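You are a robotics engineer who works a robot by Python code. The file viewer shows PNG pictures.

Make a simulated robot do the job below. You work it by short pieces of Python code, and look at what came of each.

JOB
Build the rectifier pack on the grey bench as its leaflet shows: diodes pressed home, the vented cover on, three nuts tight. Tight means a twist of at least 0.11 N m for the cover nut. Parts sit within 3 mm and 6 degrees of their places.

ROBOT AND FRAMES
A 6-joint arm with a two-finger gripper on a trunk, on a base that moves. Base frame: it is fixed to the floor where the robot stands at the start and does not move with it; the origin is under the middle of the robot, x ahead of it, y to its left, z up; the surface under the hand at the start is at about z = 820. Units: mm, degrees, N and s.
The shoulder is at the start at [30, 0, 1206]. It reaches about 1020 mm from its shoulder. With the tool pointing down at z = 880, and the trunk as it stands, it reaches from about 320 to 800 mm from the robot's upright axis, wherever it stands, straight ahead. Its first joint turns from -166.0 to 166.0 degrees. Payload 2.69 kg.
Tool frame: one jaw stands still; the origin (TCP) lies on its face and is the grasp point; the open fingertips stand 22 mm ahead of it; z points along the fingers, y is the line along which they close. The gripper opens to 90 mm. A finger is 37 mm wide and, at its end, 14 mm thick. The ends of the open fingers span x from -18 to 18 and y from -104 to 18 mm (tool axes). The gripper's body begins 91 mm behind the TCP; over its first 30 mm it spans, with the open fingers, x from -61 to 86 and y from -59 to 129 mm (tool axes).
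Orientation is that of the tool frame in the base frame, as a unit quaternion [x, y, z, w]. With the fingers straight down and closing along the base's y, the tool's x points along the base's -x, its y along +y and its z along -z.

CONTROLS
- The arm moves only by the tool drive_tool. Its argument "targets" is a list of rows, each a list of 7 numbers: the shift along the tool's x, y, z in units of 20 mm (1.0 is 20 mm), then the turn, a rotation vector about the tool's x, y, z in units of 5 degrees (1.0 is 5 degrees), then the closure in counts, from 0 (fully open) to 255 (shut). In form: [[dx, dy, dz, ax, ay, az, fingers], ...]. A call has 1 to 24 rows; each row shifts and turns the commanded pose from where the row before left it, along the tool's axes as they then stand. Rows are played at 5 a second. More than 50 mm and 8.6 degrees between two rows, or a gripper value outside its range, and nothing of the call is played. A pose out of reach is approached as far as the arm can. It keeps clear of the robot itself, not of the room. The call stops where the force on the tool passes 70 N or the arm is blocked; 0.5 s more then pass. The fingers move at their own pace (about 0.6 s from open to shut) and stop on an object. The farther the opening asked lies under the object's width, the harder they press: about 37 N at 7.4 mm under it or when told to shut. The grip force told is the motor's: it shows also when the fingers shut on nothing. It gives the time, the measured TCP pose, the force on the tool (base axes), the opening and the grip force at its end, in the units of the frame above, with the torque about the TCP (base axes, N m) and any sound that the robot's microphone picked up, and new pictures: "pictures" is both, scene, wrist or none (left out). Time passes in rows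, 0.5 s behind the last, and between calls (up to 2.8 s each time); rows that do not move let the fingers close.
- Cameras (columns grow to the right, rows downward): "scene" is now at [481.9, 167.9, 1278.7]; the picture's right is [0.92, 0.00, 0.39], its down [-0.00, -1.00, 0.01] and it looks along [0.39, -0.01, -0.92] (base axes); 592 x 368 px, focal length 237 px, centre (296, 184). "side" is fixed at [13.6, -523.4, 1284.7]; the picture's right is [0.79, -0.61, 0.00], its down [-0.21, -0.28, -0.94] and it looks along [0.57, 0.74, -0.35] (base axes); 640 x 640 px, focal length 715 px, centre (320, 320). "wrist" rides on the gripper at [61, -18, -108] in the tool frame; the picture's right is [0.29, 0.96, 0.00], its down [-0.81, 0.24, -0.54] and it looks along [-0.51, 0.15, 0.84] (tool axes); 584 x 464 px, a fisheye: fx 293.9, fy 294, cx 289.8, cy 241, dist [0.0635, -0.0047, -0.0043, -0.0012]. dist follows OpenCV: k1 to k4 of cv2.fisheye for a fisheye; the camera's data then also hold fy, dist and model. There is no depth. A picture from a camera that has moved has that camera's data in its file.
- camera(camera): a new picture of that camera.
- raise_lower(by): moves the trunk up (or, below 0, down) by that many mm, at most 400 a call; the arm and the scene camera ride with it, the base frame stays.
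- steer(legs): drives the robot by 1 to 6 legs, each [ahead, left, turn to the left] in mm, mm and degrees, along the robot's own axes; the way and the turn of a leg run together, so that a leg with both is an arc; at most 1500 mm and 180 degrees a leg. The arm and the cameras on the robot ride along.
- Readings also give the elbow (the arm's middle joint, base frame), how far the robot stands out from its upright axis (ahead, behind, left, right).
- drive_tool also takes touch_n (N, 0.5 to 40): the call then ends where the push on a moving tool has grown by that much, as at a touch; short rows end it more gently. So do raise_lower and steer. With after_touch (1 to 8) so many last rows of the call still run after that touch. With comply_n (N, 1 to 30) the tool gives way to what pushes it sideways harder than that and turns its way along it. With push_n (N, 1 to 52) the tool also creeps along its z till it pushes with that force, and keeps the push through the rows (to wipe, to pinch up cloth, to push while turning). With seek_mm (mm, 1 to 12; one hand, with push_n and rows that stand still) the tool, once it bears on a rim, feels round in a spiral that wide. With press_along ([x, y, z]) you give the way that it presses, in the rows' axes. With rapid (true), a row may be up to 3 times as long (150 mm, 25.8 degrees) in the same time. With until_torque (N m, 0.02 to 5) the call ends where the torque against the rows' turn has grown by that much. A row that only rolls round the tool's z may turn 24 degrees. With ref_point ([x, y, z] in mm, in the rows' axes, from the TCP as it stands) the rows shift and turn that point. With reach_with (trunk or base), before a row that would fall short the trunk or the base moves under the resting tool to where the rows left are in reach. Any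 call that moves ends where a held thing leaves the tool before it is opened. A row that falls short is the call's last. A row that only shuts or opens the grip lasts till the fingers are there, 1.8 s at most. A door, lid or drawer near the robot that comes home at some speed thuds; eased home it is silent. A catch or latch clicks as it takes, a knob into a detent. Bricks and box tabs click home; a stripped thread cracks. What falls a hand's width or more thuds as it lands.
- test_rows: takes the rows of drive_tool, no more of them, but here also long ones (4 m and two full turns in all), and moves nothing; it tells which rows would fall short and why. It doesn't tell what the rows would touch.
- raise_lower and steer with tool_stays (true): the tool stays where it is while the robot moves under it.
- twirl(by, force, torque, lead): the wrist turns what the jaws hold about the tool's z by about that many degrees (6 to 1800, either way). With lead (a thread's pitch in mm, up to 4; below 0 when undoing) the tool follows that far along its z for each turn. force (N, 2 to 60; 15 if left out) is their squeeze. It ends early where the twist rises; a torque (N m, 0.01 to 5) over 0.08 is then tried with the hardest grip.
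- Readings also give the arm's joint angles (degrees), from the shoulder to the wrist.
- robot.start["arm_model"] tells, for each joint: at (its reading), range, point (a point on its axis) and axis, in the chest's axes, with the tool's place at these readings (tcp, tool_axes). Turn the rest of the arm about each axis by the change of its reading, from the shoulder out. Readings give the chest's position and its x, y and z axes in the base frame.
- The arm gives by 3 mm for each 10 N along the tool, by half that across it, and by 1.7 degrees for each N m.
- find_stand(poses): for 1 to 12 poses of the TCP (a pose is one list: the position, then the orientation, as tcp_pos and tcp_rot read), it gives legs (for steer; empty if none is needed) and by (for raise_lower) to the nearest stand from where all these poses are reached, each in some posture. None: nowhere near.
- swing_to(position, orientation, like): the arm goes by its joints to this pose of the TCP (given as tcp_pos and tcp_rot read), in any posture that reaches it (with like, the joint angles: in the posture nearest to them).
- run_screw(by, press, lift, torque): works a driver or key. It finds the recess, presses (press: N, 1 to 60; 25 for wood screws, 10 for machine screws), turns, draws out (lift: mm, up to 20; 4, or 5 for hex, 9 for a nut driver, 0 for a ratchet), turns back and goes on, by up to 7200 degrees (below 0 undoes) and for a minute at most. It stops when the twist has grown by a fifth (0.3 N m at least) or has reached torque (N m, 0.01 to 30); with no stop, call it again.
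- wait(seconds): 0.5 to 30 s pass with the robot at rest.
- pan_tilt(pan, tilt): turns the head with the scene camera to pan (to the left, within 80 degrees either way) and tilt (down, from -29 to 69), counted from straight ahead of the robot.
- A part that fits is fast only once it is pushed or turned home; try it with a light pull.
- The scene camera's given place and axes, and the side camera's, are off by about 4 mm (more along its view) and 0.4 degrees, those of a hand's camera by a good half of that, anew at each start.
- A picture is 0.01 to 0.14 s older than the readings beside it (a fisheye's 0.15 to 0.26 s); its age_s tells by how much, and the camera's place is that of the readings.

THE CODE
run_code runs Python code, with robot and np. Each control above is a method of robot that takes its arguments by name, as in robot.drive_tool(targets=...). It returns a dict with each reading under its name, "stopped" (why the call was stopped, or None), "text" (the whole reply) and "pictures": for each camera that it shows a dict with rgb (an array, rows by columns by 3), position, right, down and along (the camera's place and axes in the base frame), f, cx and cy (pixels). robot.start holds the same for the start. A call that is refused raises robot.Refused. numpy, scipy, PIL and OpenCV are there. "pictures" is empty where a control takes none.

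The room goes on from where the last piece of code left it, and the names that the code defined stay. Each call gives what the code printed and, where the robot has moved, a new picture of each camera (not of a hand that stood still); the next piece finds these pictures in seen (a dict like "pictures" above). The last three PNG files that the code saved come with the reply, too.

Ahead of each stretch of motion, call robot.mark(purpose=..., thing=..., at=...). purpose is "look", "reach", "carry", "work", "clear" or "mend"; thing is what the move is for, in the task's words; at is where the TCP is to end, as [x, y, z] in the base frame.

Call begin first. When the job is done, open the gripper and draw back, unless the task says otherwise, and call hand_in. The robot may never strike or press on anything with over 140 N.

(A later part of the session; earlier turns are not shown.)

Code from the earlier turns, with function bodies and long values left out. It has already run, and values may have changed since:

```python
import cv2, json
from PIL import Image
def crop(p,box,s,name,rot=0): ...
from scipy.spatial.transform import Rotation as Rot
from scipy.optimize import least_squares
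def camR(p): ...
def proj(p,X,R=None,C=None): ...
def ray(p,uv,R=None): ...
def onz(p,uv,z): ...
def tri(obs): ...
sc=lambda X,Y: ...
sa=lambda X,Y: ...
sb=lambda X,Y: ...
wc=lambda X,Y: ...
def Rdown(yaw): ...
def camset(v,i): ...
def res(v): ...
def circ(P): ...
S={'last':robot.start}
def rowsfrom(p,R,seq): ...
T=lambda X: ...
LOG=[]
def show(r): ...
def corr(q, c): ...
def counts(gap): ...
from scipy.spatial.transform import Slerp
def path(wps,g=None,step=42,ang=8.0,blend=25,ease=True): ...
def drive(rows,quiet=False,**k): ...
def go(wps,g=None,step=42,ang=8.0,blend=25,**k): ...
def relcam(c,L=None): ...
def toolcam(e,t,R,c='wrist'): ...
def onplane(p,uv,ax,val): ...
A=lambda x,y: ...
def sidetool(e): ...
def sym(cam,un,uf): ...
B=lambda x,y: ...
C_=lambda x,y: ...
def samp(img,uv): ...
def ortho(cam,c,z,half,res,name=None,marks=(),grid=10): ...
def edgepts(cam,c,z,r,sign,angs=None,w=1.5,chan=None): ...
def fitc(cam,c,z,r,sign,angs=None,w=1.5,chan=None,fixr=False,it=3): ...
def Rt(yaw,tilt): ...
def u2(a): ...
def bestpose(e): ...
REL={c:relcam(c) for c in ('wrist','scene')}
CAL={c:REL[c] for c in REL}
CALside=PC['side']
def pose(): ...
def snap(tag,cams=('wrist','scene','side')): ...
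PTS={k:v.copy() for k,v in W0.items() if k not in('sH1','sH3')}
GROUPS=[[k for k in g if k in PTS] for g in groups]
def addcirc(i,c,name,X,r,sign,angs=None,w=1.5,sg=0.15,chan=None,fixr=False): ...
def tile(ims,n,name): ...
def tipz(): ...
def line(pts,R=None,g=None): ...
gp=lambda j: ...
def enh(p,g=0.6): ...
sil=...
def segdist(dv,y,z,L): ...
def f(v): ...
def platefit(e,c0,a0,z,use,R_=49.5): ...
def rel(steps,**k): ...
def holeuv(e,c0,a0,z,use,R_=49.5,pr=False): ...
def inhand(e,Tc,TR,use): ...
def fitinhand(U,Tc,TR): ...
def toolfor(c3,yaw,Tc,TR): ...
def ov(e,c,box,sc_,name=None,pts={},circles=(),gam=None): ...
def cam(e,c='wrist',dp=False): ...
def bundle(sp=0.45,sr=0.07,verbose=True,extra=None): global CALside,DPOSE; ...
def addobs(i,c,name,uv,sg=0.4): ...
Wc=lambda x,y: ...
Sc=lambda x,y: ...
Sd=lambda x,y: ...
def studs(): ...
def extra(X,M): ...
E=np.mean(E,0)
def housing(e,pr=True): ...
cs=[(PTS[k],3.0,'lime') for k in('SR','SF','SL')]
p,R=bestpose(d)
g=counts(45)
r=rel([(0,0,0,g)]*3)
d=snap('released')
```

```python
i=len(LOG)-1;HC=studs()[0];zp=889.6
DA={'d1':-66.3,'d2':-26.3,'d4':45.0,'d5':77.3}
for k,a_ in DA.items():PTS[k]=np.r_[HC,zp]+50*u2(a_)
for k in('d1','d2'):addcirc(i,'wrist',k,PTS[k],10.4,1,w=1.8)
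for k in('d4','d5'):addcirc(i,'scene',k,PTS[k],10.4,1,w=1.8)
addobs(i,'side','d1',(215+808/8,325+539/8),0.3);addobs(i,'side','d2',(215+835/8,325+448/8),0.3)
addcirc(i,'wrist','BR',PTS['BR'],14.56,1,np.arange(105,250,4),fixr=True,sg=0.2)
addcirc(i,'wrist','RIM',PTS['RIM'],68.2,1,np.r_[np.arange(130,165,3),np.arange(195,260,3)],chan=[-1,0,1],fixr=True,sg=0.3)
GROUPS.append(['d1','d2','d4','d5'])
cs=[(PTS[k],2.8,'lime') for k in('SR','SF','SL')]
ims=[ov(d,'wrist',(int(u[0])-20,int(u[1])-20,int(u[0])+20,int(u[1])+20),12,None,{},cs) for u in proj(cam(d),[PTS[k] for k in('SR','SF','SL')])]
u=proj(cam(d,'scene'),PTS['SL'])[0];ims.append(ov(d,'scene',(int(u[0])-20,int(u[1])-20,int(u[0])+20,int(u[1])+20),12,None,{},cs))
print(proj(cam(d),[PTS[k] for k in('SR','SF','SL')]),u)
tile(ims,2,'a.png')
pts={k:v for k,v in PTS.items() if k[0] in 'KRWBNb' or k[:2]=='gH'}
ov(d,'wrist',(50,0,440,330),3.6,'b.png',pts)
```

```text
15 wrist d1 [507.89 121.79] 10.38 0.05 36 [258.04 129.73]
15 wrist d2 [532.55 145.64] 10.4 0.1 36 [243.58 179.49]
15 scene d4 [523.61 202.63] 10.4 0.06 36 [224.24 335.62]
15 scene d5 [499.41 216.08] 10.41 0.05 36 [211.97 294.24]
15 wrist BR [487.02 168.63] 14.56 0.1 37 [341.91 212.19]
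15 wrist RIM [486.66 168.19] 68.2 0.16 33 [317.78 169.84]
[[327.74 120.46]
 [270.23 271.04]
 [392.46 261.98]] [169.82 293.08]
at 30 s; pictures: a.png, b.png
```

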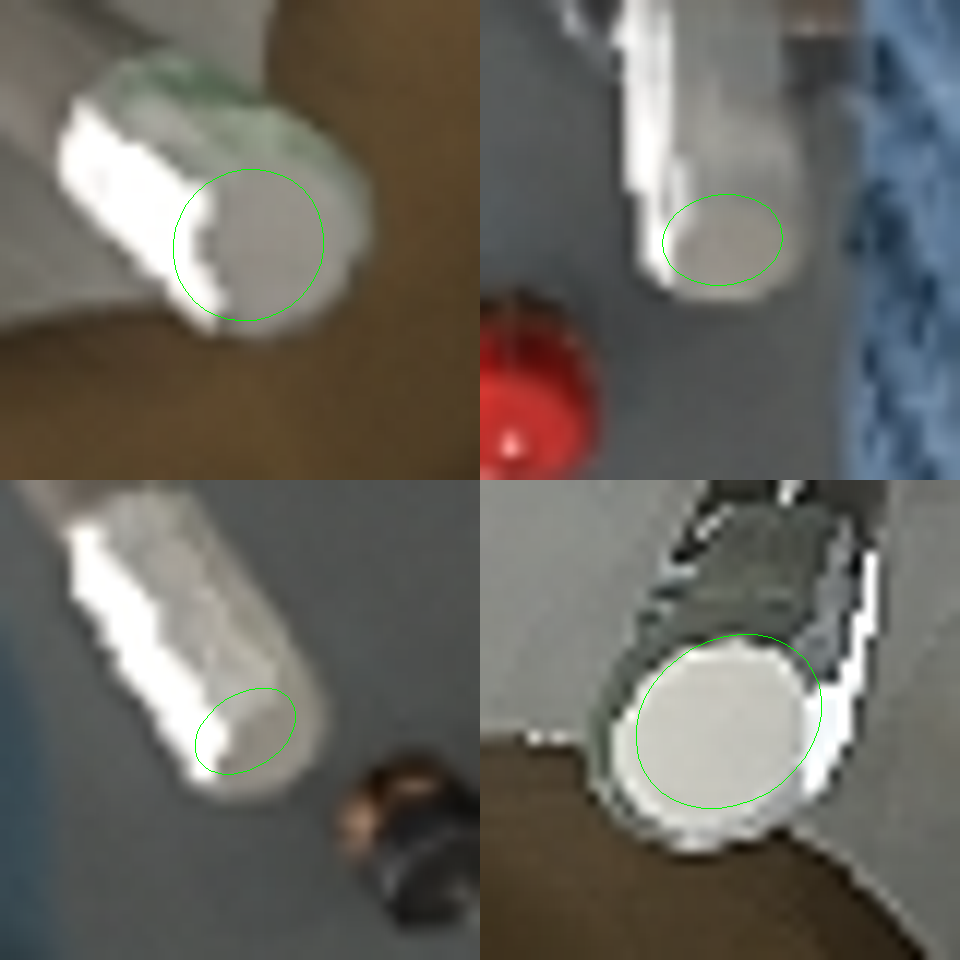

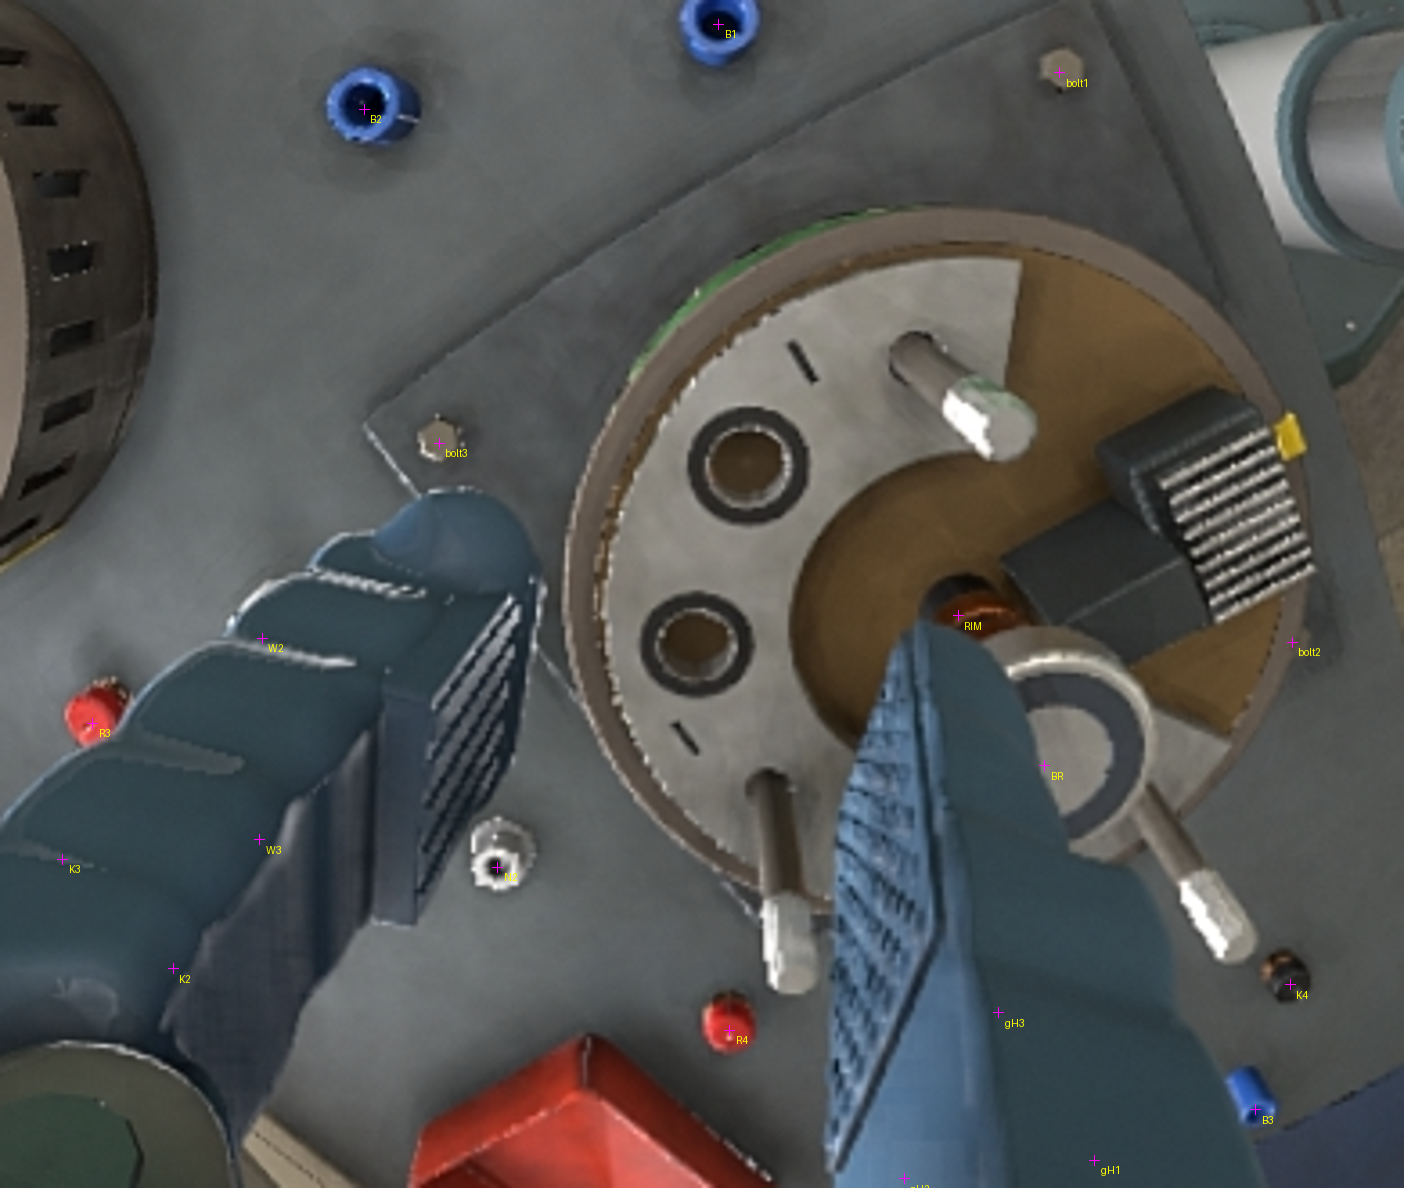

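```python
for c,k,u in [('wrist','SR',(329.7,121.1)),('wrist','SF',(271.25,271.8)),('wrist','SL',(394.3,263.1)),('scene','SL',(168.1,294.3))]:addobs(i,c,k,u,0.25)
for k,u in dict(B2=(364,106),B1=(719,20),bolt1=(1061,68),bolt3=(437,441),N2=(497,867),R4=(729,1028),K4=(1290,982)).items():addobs(i,'wrist',k,(50+u[0]/3.6,u[1]/3.6),0.35)
extra1=extra
def extra(X,M):
    r=[(np.linalg.norm(X('d'+a)-X('d'+b))-np.linalg.norm(X('g'+a)-X('g'+b)))/0.1 for a,b in ['12','14','15','24','25','45']]
    return np.r_[extra1(X,M),r,(X('d1')[2]-X('RIM')[2]-7.5)/0.4]
o=bundle(extra=extra)
HC=studs()[0];print(studs(),PTS['BR'],PTS['RIM'],PTS['g0'])
for k in DA:print(k,PTS[k],np.linalg.norm(PTS[k][:2]-HC),np.degrees(np.arctan2(*(PTS[k][:2]-HC)[::-1])))
for k in PTS:
    if k[0] in 'KRWBN' and len(k)==2:print(k,PTS[k],end='; ')
def reach(pos,R,via=None):
    p,R0=pose();sl=Slerp([0,1],Rot.concatenate([R0,R]))
    seq=[((p+np.array(pos))/2+[0,0,60],sl(.5),0),(pos,R,0)]
    return robot.test_rows(targets=rowsfrom(p,R0,seq))['text'][:150]
print()
for k,yaws in dict(d1=[24],d2=[64],d4=[125,135],d5=[145,155,167]).items():
    for y in yaws:
        for tl in (15,0):print(k,y,tl,reach(PTS[k]+[0,0,25],Rt(y,tl)))
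for k,yaws in dict(K3=[10],K2=[10],K1=[70,90,110],K4=[140,160]).items():
    for y in yaws:print(k,y,reach(PTS[k]+[0,0,12],Rt(y,15)))
```

```text
mounts (wrist, scene, side, scene-world)
 [[ 0.06  1.04 -2.71 -0.4  -0.3  -0.02]
 [ 4.03  4.97 -0.42  0.34 -0.05 -0.05]
 [ 1.29  2.19 -0.08  0.14 -0.09 -0.34]
 [ 1.36 -1.71  2.13  0.47 -0.    0.04]] 
sd
 [[0.59 0.57 1.71 0.08 0.07 0.1 ]
 [0.76 0.64 1.82 0.13 0.13 0.2 ]
 [1.52 1.77 2.01 0.07 0.08 0.09]
 [0.25 0.25 1.24 0.12 0.11 0.2 ]]
2 aboveGrey [ 0.09  0.54  0.12  0.01 -0.01 -0.02]
3 preGrey [-0.13 -0.37 -0.12  0.01  0.01  0.09]
4 touchGrey [ 0.09 -0.02  0.24  0.   -0.01 -0.05]
11 wait [-0. -0.  0. -0. -0. -0.]
12 overStuds [-0.34 -0.74  0.18 -0.03 -0.01  0.01]
15 released [ 0.4   0.14 -0.57  0.08 -0.   -0.01]
{(0, 'scene'): 0.35, (0, 'side'): 0.27, (0, 'wrist'): 0.49, (2, 'wrist'): 0.08, (3, 'wrist'): 0.2, (3, 'scene'): 0.05, (2, 'scene'): 0.03, (1, 'scene'): 0.14, (4, 'wrist'): 0.03, (4, 'scene'): 0.02, (12, 'wrist'): 0.31, (12, 'scene'): 0.26, (11, 'wrist'): 0.32, (11, 'scene'): 0.05, (12, 'side'): 0.25, (15, 'wrist'): 0.25, (15, 'scene'): 0.11}
(array([487.65, 168.1 ]), np.float64(49.911148438607576), [-104.71688594085091, 12.962581273080144, 108.90190005506346], np.float64(946.3411143845984)) [487.54 168.09 941.59] [487.64 168.09 882.49] [789.43 416.93 828.08]
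d1 [508.22 121.8  890.05] 50.66473995271024 -66.04545362432268
d2 [532.76 145.53 890.05] 50.44800503172074 -26.583813898593913
d4 [523.53 202.89 890.06] 49.978158829090056 44.117448035314936
d5 [499.47 216.29 890.08] 49.616551702932384 76.2168238196412
R1 [427.82 -87.91 833.28]; K1 [421.84  -1.26 833.28]; W1 [472.08 -27.96 837.96]; R2 [472.41  11.56 833.28]; B1 [472.63  49.37 837.16]; B2 [540.38  26.03 837.16]; N1 [522.03 -77.02 831.03]; W2 [630.68 105.46 837.95]; W3 [671.83 146.8  837.95]; N2 [626.03 192.45 831.04]; R3 [690.24  95.38 833.28]; K2 [734.15 165.23 833.27]; K3 [733.38 118.53 833.29]; R4 [603.26 276.58 833.27]; N3 [650.18 432.   831.04]; B3 [464.95 421.46 837.16]; K4 [438.37 368.08 833.28]; BR [487.54 168.09 941.59]; 
d1 24 15 every row is in reach
d1 24 0 every row is in reach
d2 64 15 every row is in reach
d2 64 0 every row is in reach
d4 125 15 every row is in reach
d4 125 0 every row is in reach
d4 135 15 every row is in reach
d4 135 0 every row is in reach
d5 145 15 every row is in reach
d5 145 0 every row is in reach
d5 155 15 every row is in reach
d5 155 0 every row is in reach
d5 167 15 every row is in reach
d5 167 0 every row is in reach
K3 10 every row is in reach
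K2 10 every row is in reach
K1 70 every row is in reach
K1 90 every row is in reach
K1 110 every row is in reach
K4 140 every row is in reach
K4 160 every row is in reach
at 30 s; pictures: scene, wrist, side
```

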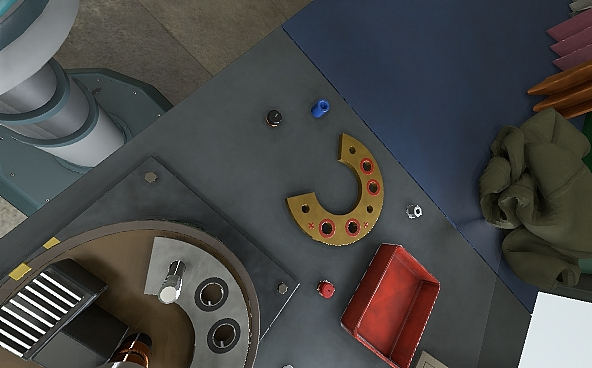

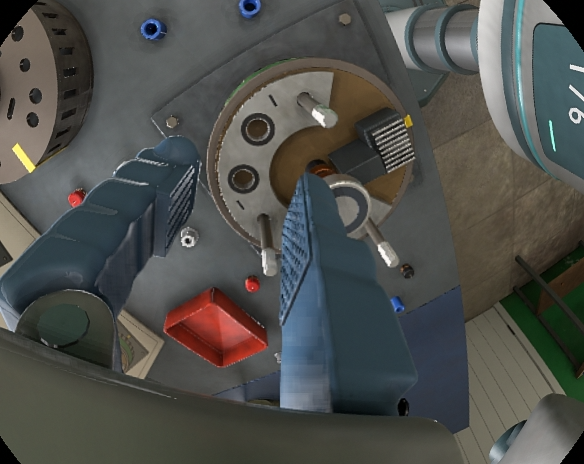

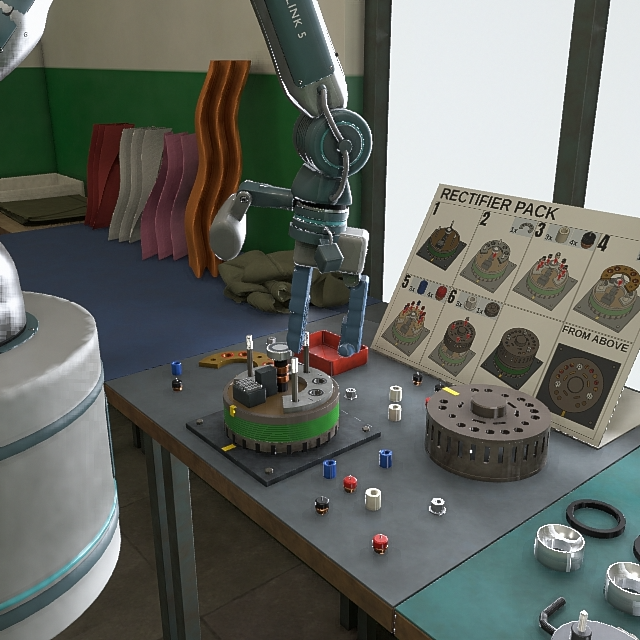

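```python
wt=toolcam(d,*CAL['wrist']);Cw=wt['position']
def f(v):
    r=[]
    for i_,(g_,U) in enumerate(sil.items()):
        for u in U:r.append(segdist(ray(wt,u),v[2+2*i_],v[3+2*i_],v[1])-v[0])
    return r
o_=least_squares(f,[10,11,-10,0,-55,6,-64,5]);print(o_.x)
cc=o_.x[2:].reshape(3,2);print(circ(cc))
print('fixed padtop',sym(wt,np.array([220+740/8,155+810/8]),np.array(A(842,1170))),onplane(wt,(220+685/8,155+140/8),0,16),onplane(wt,(220+685/8,155+140/8),2,22))
def cap(gap):
    y=-(gap+10.3);return np.array([0,y,-84.5+np.sqrt(90.6**2-(y+47.5)**2)])
print(cap(0),cap(45.3),cap(54.3))
def gpose(X,yaw,tilt,u,w):
    """tool pose that puts point X at horizontal offset u (toward the moving jaw) and depth w from the TCP"""
    return np.array(X,float)-u*u2(yaw-90)+[0,0,w],Rt(yaw,tilt)
p,R=pose()
pg,Rg=gpose(PTS['K3'],10,15,9.5,8+20)
robot.mark(purpose='reach',thing='black diode',at=list(pg-[0,0,20]))
go([(p+[4,-4,28],R),((620,125,975),Rt(28,12)),(pg+[-8,0,35],Rg),(pg,Rg)],g=counts(24),step=38,ang=8,blend=22)
d=snap('preK3');print(tipz())
ov(d,'wrist',(190,110,350,260),8,'a.png',{'K3':PTS['K3']})
```

```text
[ 10.75  11.5   -9.38   0.66 -55.16   8.79 -64.19   7.41]
(array([-46.75, -76.81]), np.float64(86.01507319705603))
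fixed padtop (array([ 15.52,   1.58, -44.09]), array([-0.5, -0.2,  0.6,  0.2])) [16.    3.29 25.28] [17.05  2.76 22.  ]
[  0.   -10.3   -1.89] [  0.   -55.6    5.74] [  0.   -64.6    4.47]
{'stopped': None, 't': 32.3, 'tcp_pos': [731.9, 126.6, 860.1], 'tcp_rot': [-0.087, 0.987, 0.132, -0.014], 'contact_force': [1.2, -0.5, -0.6], 'wrist_torque': [-0.01, 0.05, 0.0], 'finger_gap': 24.5, 'grasp_force': 0.0, 'joint angles': [13.1, 61.4, 0.0, 80.9, 19.7, 45.5, -38.0]}
["joints allow a turn about the tool's z of: [210.0, -130.0]"]
[729.82 132.92 838.97]
at 32 s; pictures: scene, wrist, side, a.png
```

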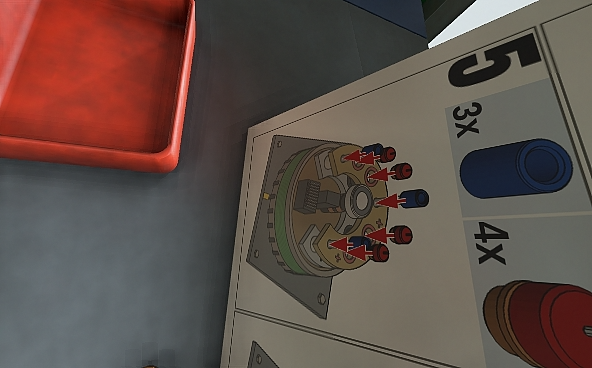

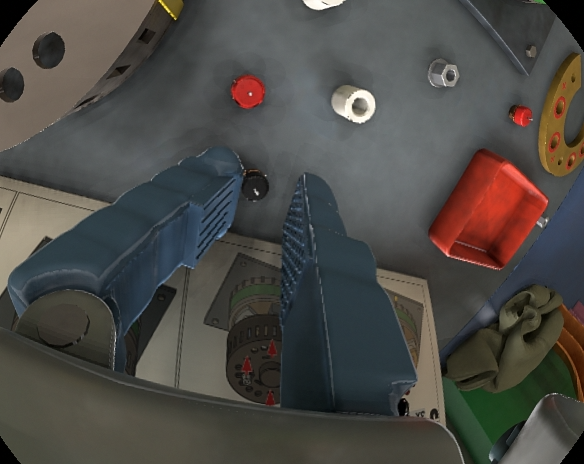

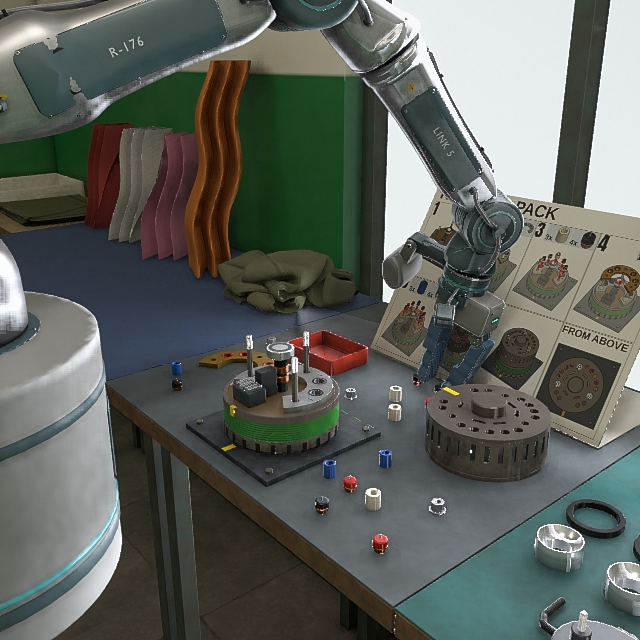

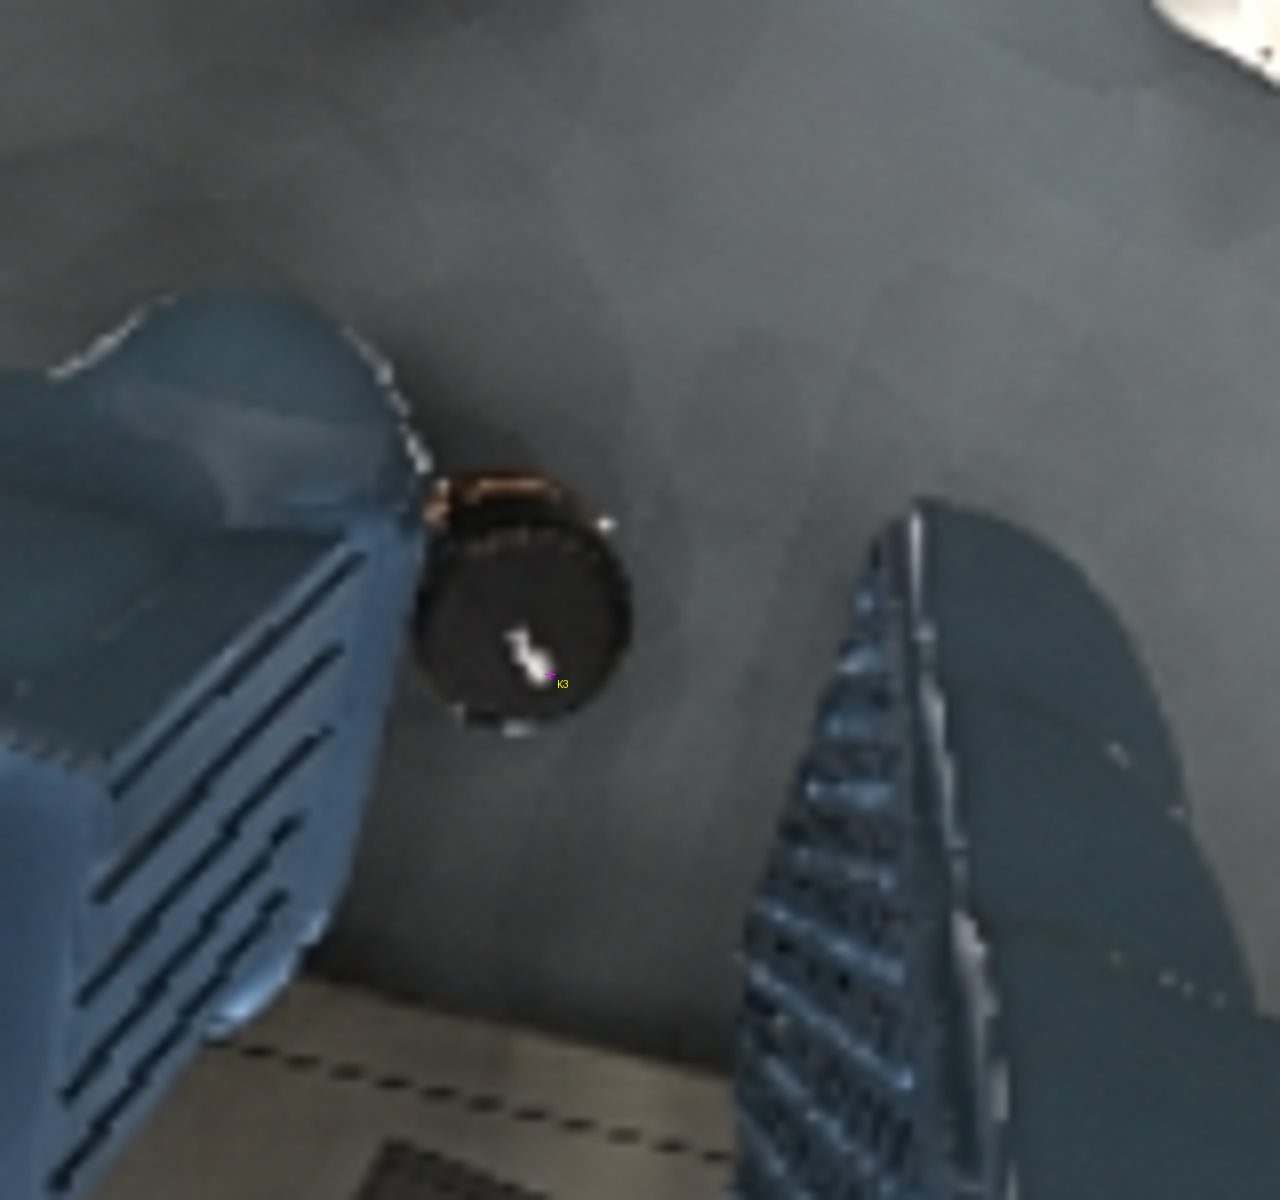

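```python
i=len(LOG)-1
ims=[ov(d,'wrist',(int(u[0])-30,int(u[1])-30,int(u[0])+30,int(u[1])+30),9,None,{k:PTS[k]},gam=0.7) for k,u in [(k,proj(cam(d),PTS[k])[0]) for k in('K3','R3','W3','N2','R4')]]
print([(k,proj(cam(d),PTS[k])[0].astype(int)-30) for k in('K3','R3','W3','N2','R4')])
ims.append(Image.fromarray(d['scene']['rgb']).crop((472,258,592,368)).resize((540,540),Image.BICUBIC))
tile(ims,3,'a.png')
ims=[ov(LOG[0],'side',(int(u[0])-15,int(u[1])-12,int(u[0])+15,int(u[1])+24),15,None,{},[(PTS[k],r_,'lime'),(np.r_[PTS[k][:2],820.6],r2,'cyan')]) for k,r_,r2,u in [(k,r_,r2,proj(CALside,PTS[k])[0]) for k,r_,r2 in(('R1',7.2,6),('K1',7.2,6),('R2',7.2,6),('W1',8,8),('B1',7,7),('N1',6.5,8.5))]]
tile(ims,3,'b.png')
```

```text
[('K3', array([228, 164])), ('R3', array([221,  64])), ('W3', array([339,  78])), ('N2', array([430,  46])), ('R4', array([504,  89]))]
at 32 s; pictures: a.png, b.png
```

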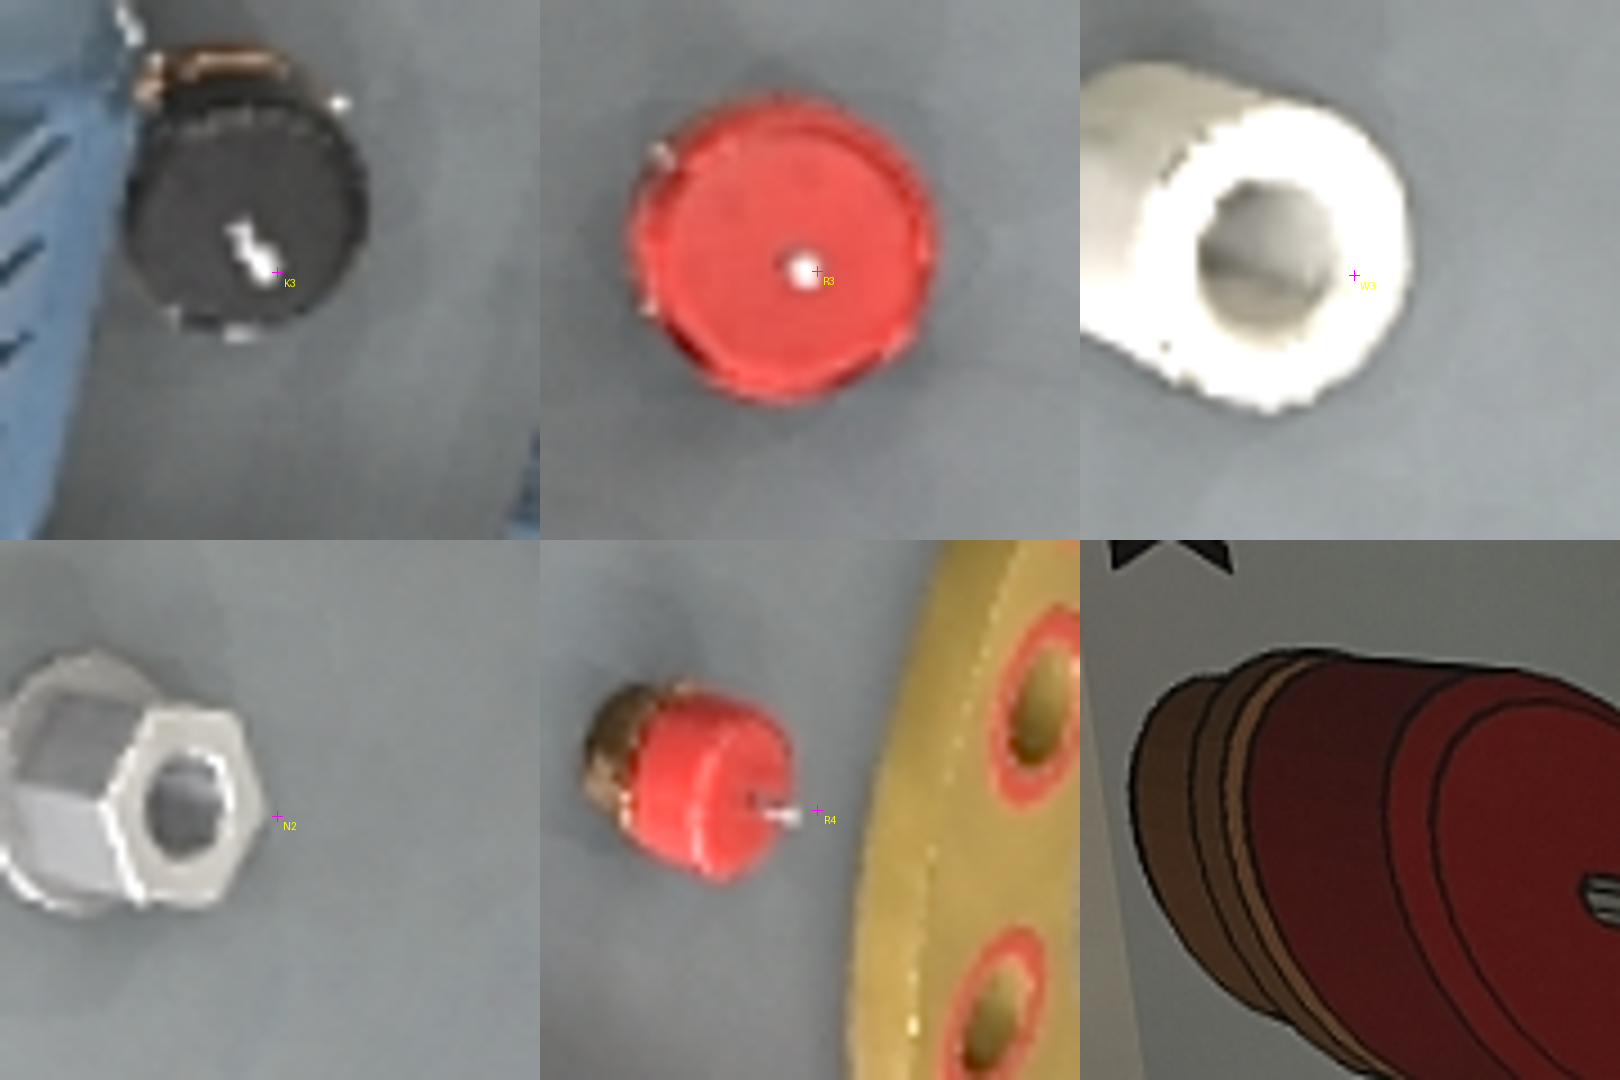

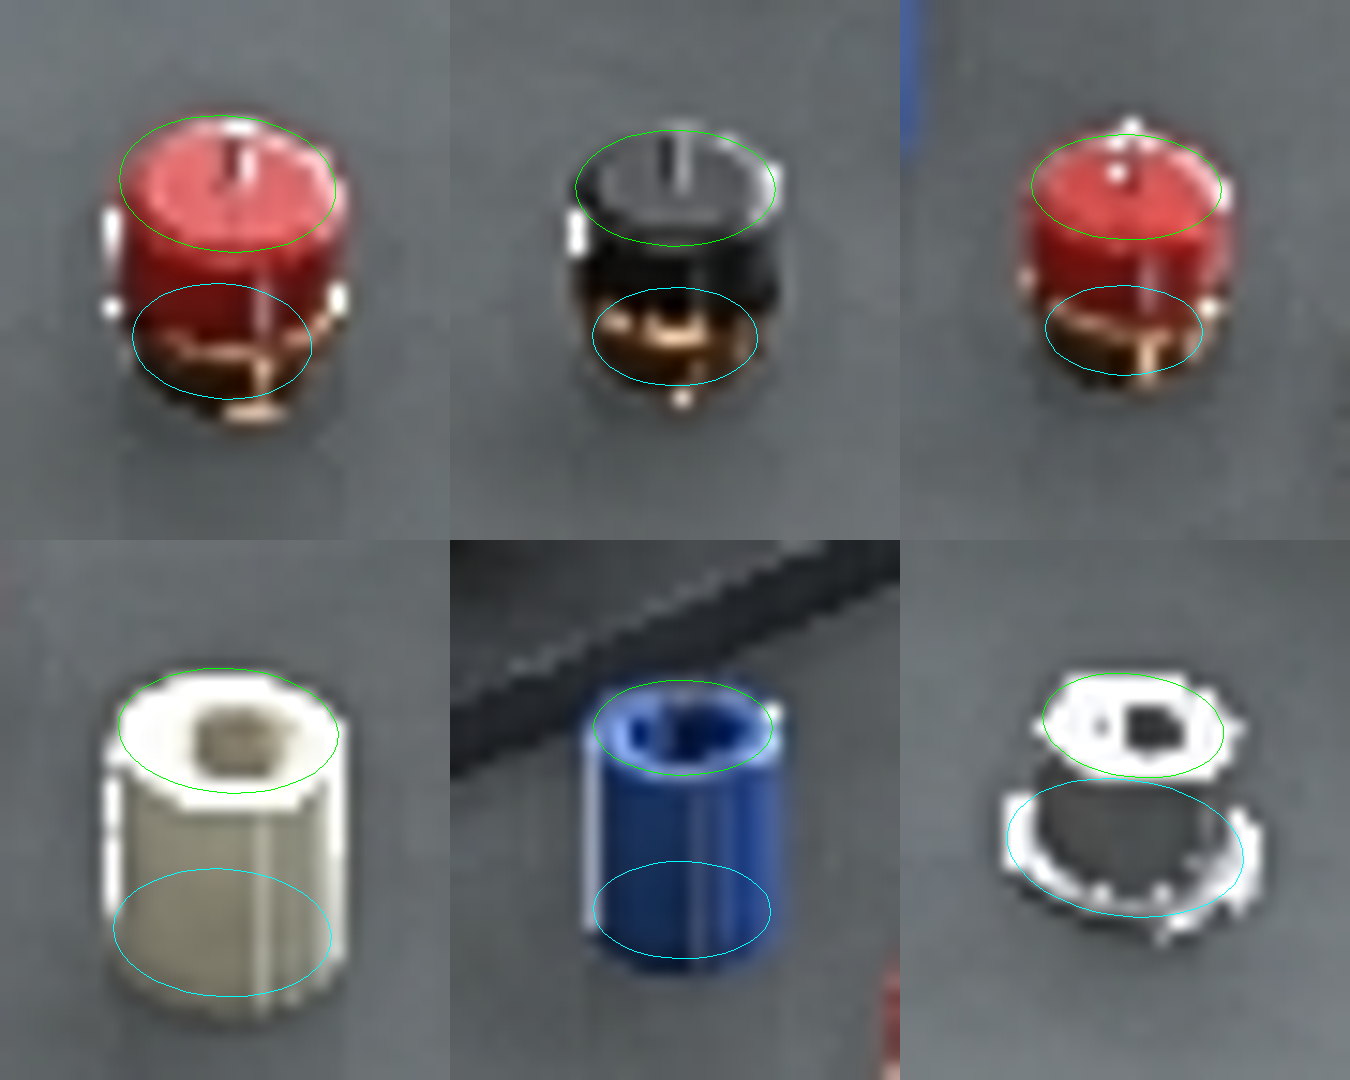

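```python
d2=snap('preK3b');LOG.pop()
for c in('wrist','scene'):
    print(c,d[c]['age_s'],d2[c]['age_s'],d[c]['position'],d2[c]['position'],seen[c]['position'])
    print(cv2.phaseCorrelate(d[c]['rgb'][20:140,200:480,1].astype(np.float32),d2[c]['rgb'][20:140,200:480,1].astype(np.float32)),cv2.phaseCorrelate(d[c]['rgb'][20:140,200:480,1].astype(np.float32),seen[c]['rgb'][20:140,200:480,1].astype(np.float32)))
e=d;Rr=e['R'].inv()*Rot.from_matrix(camR(e['scene']));Rw_=e['R'].inv()*Rot.from_matrix(camR(e['wrist']))
print(e['R'].inv().apply(e['scene']['position']-e['p'])-REL['scene'][0],np.degrees((Rr*REL['scene'][1].inv()).as_rotvec()),'|',e['R'].inv().apply(e['wrist']['position']-e['p'])-REL['wrist'][0],np.degrees((Rw_*REL['wrist'][1].inv()).as_rotvec()))
p,R=bestpose(d)
ov(d,'side',(385,320,505,400),11,'a.png',{'tip':p+R.apply([16,0,22]),'cap':p+R.apply(cap(24.5)+[11,0,0]),'K2':PTS['K2'],'pivot':p+R.apply([13.5,-47,-82])})
pts={k:v for k,v in PTS.items() if k[0] in 'KRWBNblc' or k[:2]=='gH'}
ov(d,'wrist',(200,0,584,320),3.5,'b.png',pts)
ov(d,'scene',(0,0,592,368),2.2,'c.png',pts)
print(d['r']['text'])
```

```text
wrist 0.21 0.21 [679.8  70.7 959.9] [679.8  70.7 959.9] [679.8  70.7 959.9]
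((-0.023099707336939446, -0.0010946431321343653), 0.9864309389558104) ((-0.012989015165061346, -0.01429716518572377), 0.9816539337237676)
scene 0.086 0.086 [750.7 221.7 966. ] [750.7 221.7 966. ] [750.7 221.7 966. ]
((-0.0022400598464855648, 0.0019272089268156378), 0.9997060418128967) ((-0.0013545724209791388, 0.0057217377539870995), 0.9967713769663263)
[0.84 0.76 0.04] [-0.   -0.02 -0.02] | [1.79 1.6  0.34] [-0.01 -0.06  0.08]
t: 32.3
tcp_pos: [731.9, 126.6, 860.1]
tcp_rot: [-0.087, 0.987, 0.132, -0.014]
contact_force: [1.2, -0.5, -0.6]
wrist_torque: [-0.01, 0.05, 0.0]
finger_gap: 24.5
grasp_force: 0.0
joint angles: [13.1, 61.4, 0.0, 80.9, 19.7, 45.5, -38.0]
elbow: [485.3, 123.9, 1367.0]
joints allow a turn about the tool's z of: [210.0, -130.0]
trunk travel left (down, up): [-275.0, 265.0]
robot x, y, heading: [90.2, 211.7, -0.0]
stands out: [715.0, 270.0, 270.0, 270.0]
chest position: [95.0, 209.2, 1206.7]
chest axes: [[1.0, -0.0002, -0.0041], [0.0002, 1.0, 0.0008], [0.0041, -0.0008, 1.0]]
head pan, tilt: [-22.8, 0.5]
at 32 s; pictures: a.png, b.png, c.png
```

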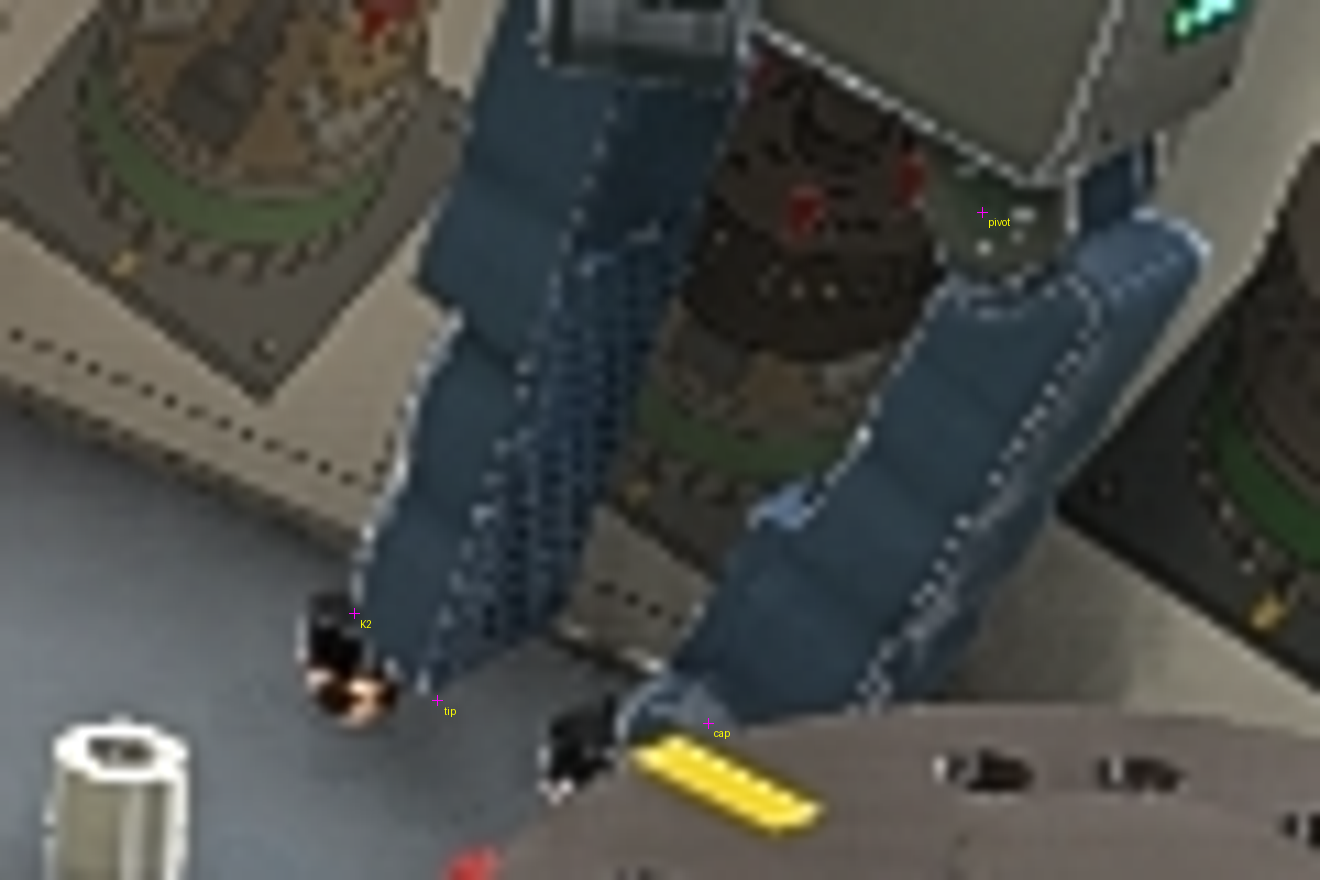

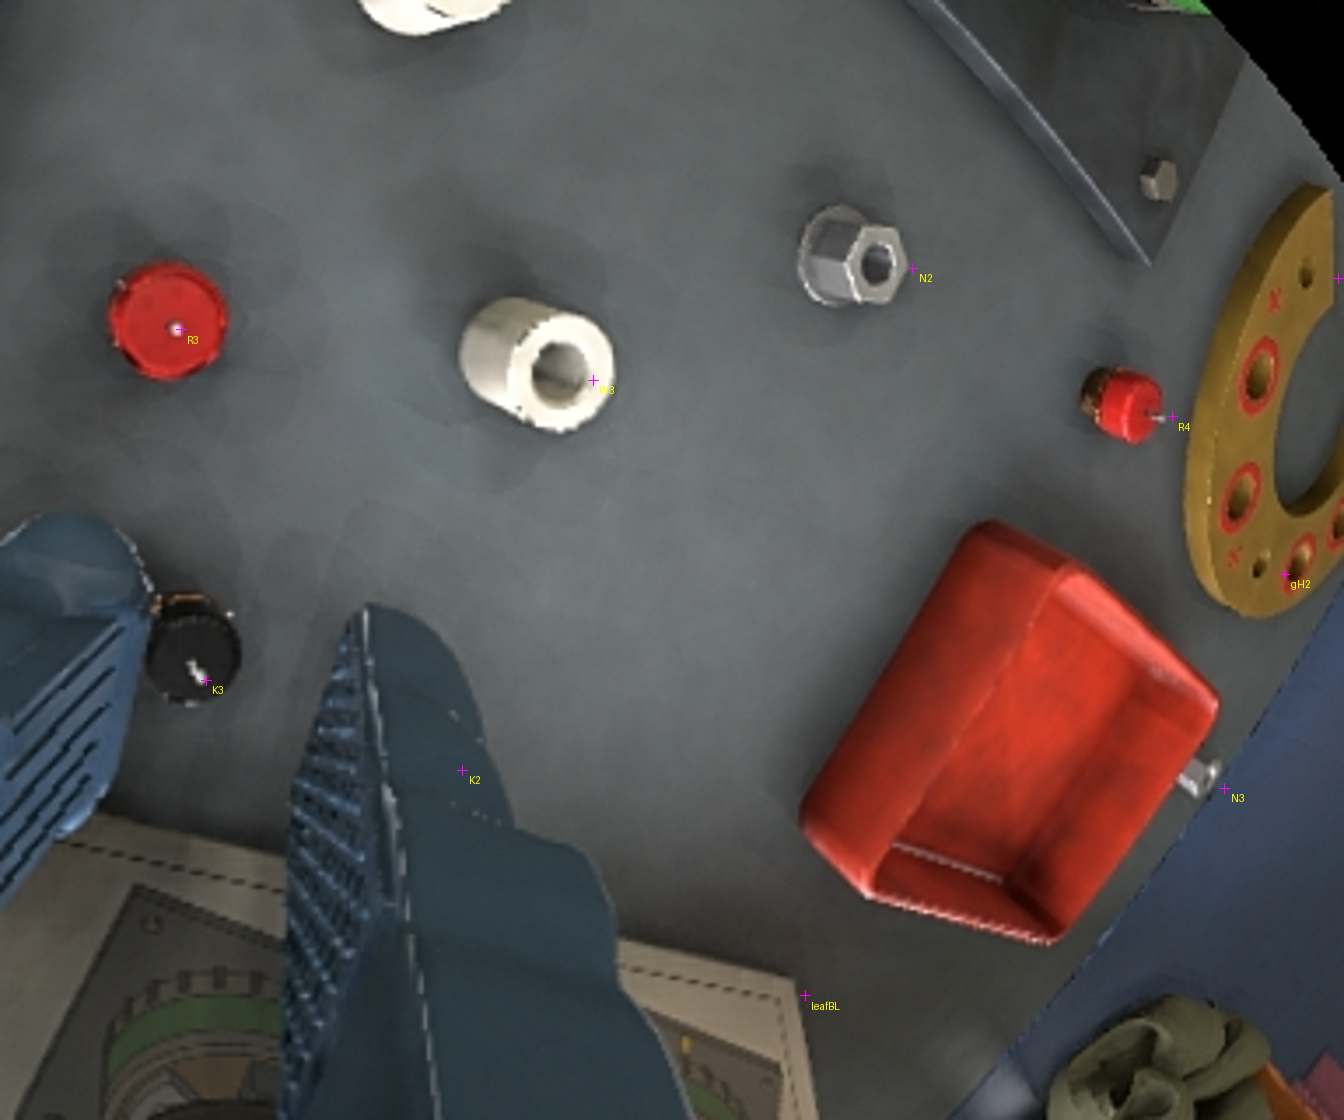

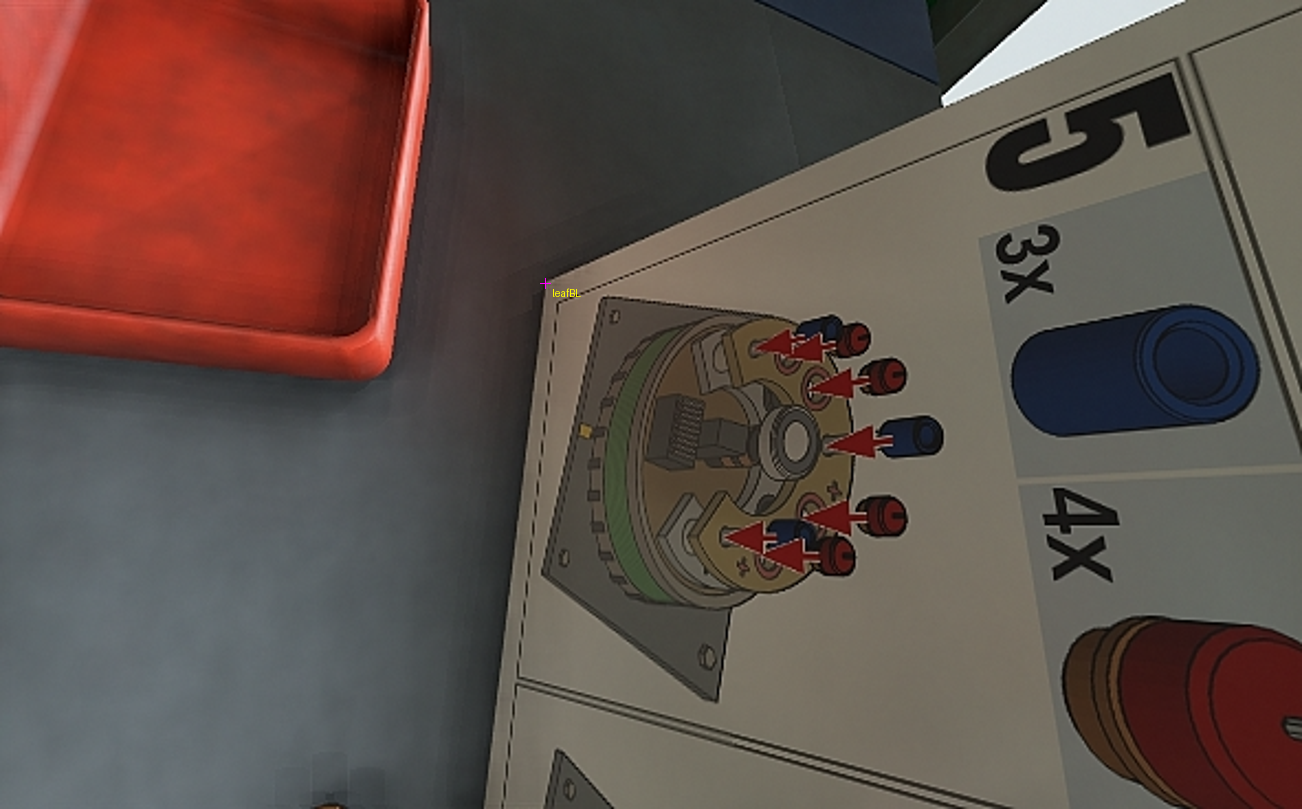

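```python
for k,u in dict(K3=(228+243/9,164+225/9),R3=(221+248/9,64+252/9),W3=(339+188/9,78+256/9),N2=(430+185/9,46+265/9),R4=(504+207/9,89+261/9),gH2=(200+1261/3.5,566/3.5),gH3=(200+1306/3.5,274/3.5),N3=(200+1211/3.5,777/3.5),leafBL=(200+795/3.5,982/3.5)).items():addobs(i,'wrist',k,u,0.3)
addobs(i,'scene','leafBL',(546/2.2,285/2.2),0.4)
p,R=bestpose(d)
PTS['hTip']=np.array([16,0,22.]);addobs(i,'wrist','hTip',(304.75,172.4),0.4);addobs(i,'side','hTip',(385+425/11,320+690/11),0.5)
for k,X,u in [('hPa',[15,0,-44.],(220+740/8,155+810/8)),('hPb',[-15,0,-44.],A(842,1170))]:PTS[k]=np.array(X);addobs(i,'wrist',k,u,0.7)
for j_,(B_,u) in enumerate([(lambda x,y:(200+x/6,y/6),(562,1035)),(lambda x,y:(170+x/7,y/7),(592,1026)),(lambda x,y:(350+x/12,230+y/12),(175,862))]):addobs(j_,'side','hTip',B_(*u),0.5)
extra2=extra
def extra(X,M):
    a,b=X('hPa'),X('hPb')
    return np.r_[extra2(X,M),(a[0]+b[0])/0.2,a[1]/0.3,b[1]/0.3,(a[2]-b[2])/0.1,X('hTip')[1]/1.0,(X('hTip')[0]-a[0]-0.5)/1.0]
o=bundle(extra=extra)
print(studs(),PTS['BR'],PTS['RIM'],PTS['g0'],PTS['hTip'],PTS['hPa'])
for k in PTS:
    if k[0] in 'KRWBN' and len(k)==2:print(k,PTS[k],end='; ')
```

```text
mounts (wrist, scene, side, scene-world)
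 [[-0.57 -0.08 -2.46 -0.46 -0.16  0.04]
 [ 3.14  4.58 -0.85  0.45  0.11 -0.05]
 [ 1.95  1.64 -0.65  0.1  -0.1  -0.31]
 [ 1.33 -1.92  0.78  0.57 -0.03  0.01]] 
sd
 [[0.5  0.32 1.46 0.07 0.07 0.09]
 [0.66 0.54 1.67 0.13 0.12 0.2 ]
 [1.34 1.49 1.79 0.06 0.07 0.09]
 [0.25 0.25 1.19 0.12 0.11 0.19]]
3 preGrey [ 0.2  -0.32 -0.47  0.    0.02  0.09]
4 touchGrey [ 0.4   0.07 -0.11 -0.   -0.01 -0.06]
11 wait [ 0.  0.  0. -0. -0. -0.]
12 overStuds [-0.56 -0.76  0.1  -0.01 -0.03  0.06]
15 released [ 0.14  0.05 -0.68  0.09 -0.04 -0.01]
16 preK3 [-0.96  0.04  6.06  0.01  0.21 -0.04]
{(0, 'scene'): 0.37, (0, 'side'): 0.31, (0, 'wrist'): 0.53, (2, 'wrist'): 0.1, (3, 'wrist'): 0.22, (3, 'scene'): 0.04, (2, 'scene'): 0.03, (1, 'scene'): 0.16, (4, 'wrist'): 0.04, (4, 'scene'): 0.02, (12, 'wrist'): 0.29, (12, 'scene'): 0.35, (11, 'wrist'): 0.31, (11, 'scene'): 0.04, (12, 'side'): 0.27, (15, 'wrist'): 0.32, (15, 'scene'): 0.11, (16, 'wrist'): 0.34, (16, 'scene'): 0.89, (16, 'side'): 2.0, (1, 'side'): 0.23, (2, 'side'): 0.71}
(array([488.34, 167.85]), np.float64(50.02359215931323), [-104.83542762542126, 12.920247283083095, 108.90586528171659], np.float64(945.3010026736087)) [488.22 167.87 940.52] [488.31 167.83 881.34] [789.49 416.23 826.66] [16.03  1.29 23.79] [ 15.36   0.34 -44.29]
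R1 [428.16 -88.66 832.5 ]; K1 [422.18  -1.98 832.5 ]; W1 [472.48 -28.65 836.96]; R2 [472.76  10.85 832.5 ]; B1 [473.01  48.71 836.27]; B2 [540.83  25.33 836.27]; N1 [522.39 -77.72 830.23]; W2 [631.13 104.91 836.95]; W3 [672.28 144.94 836.94]; N2 [626.51 191.15 830.2 ]; R3 [689.72  94.15 832.5 ]; K2 [734.32 164.55 832.49]; K3 [733.08 116.89 832.51]; R4 [604.07 276.46 832.49]; N3 [649.97 431.46 830.27]; B3 [465.39 420.97 836.26]; K4 [438.9  367.59 832.49]; BR [488.22 167.87 940.52];
at 32 s; pictures: none, as the robot has not moved
```

```python
r=robot.wait(seconds=0.5);S['last']=r;show(r);d=snap('preK3still');i=len(LOG)-1
print(bestpose(d)[0]-bestpose(LOG[-2])[0])
ims=[ov(d,'wrist',(int(u[0])-30,int(u[1])-30,int(u[0])+30,int(u[1])+30),9,None,{k:PTS[k]},gam=0.7) for k,u in [(k,proj(cam(d),PTS[k])[0]) for k in('K3','R3','W3','N2','R4','gH2')]]
print([(k,proj(cam(d),PTS[k])[0].astype(int)-30) for k in('K3','R3','W3','N2','R4','gH2')])
tile(ims,3,'a.png')
```

```text
{'stopped': None, 't': 32.8, 'tcp_pos': [732.0, 126.6, 860.4], 'tcp_rot': [-0.088, 0.987, 0.132, -0.012], 'contact_force': [-0.3, -0.1, -0.2], 'wrist_torque': [-0.02, 0.02, 0.01], 'finger_gap': 24.5, 'grasp_force': 0.1, 'joint angles': [13.1, 61.3, 0.0, 81.1, 19.8, 45.2, -38.2]}
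['mean force: [-0.11, 0.27, -0.09]']
[0.45 0.11 0.3 ]
[('K3', array([228, 161])), ('R3', array([222,  60])), ('W3', array([337,  76])), ('N2', array([430,  45])), ('R4', array([504,  89])), ('gH2', array([536, 133]))]
at 33 s; pictures: scene, wrist, side, a.png
```

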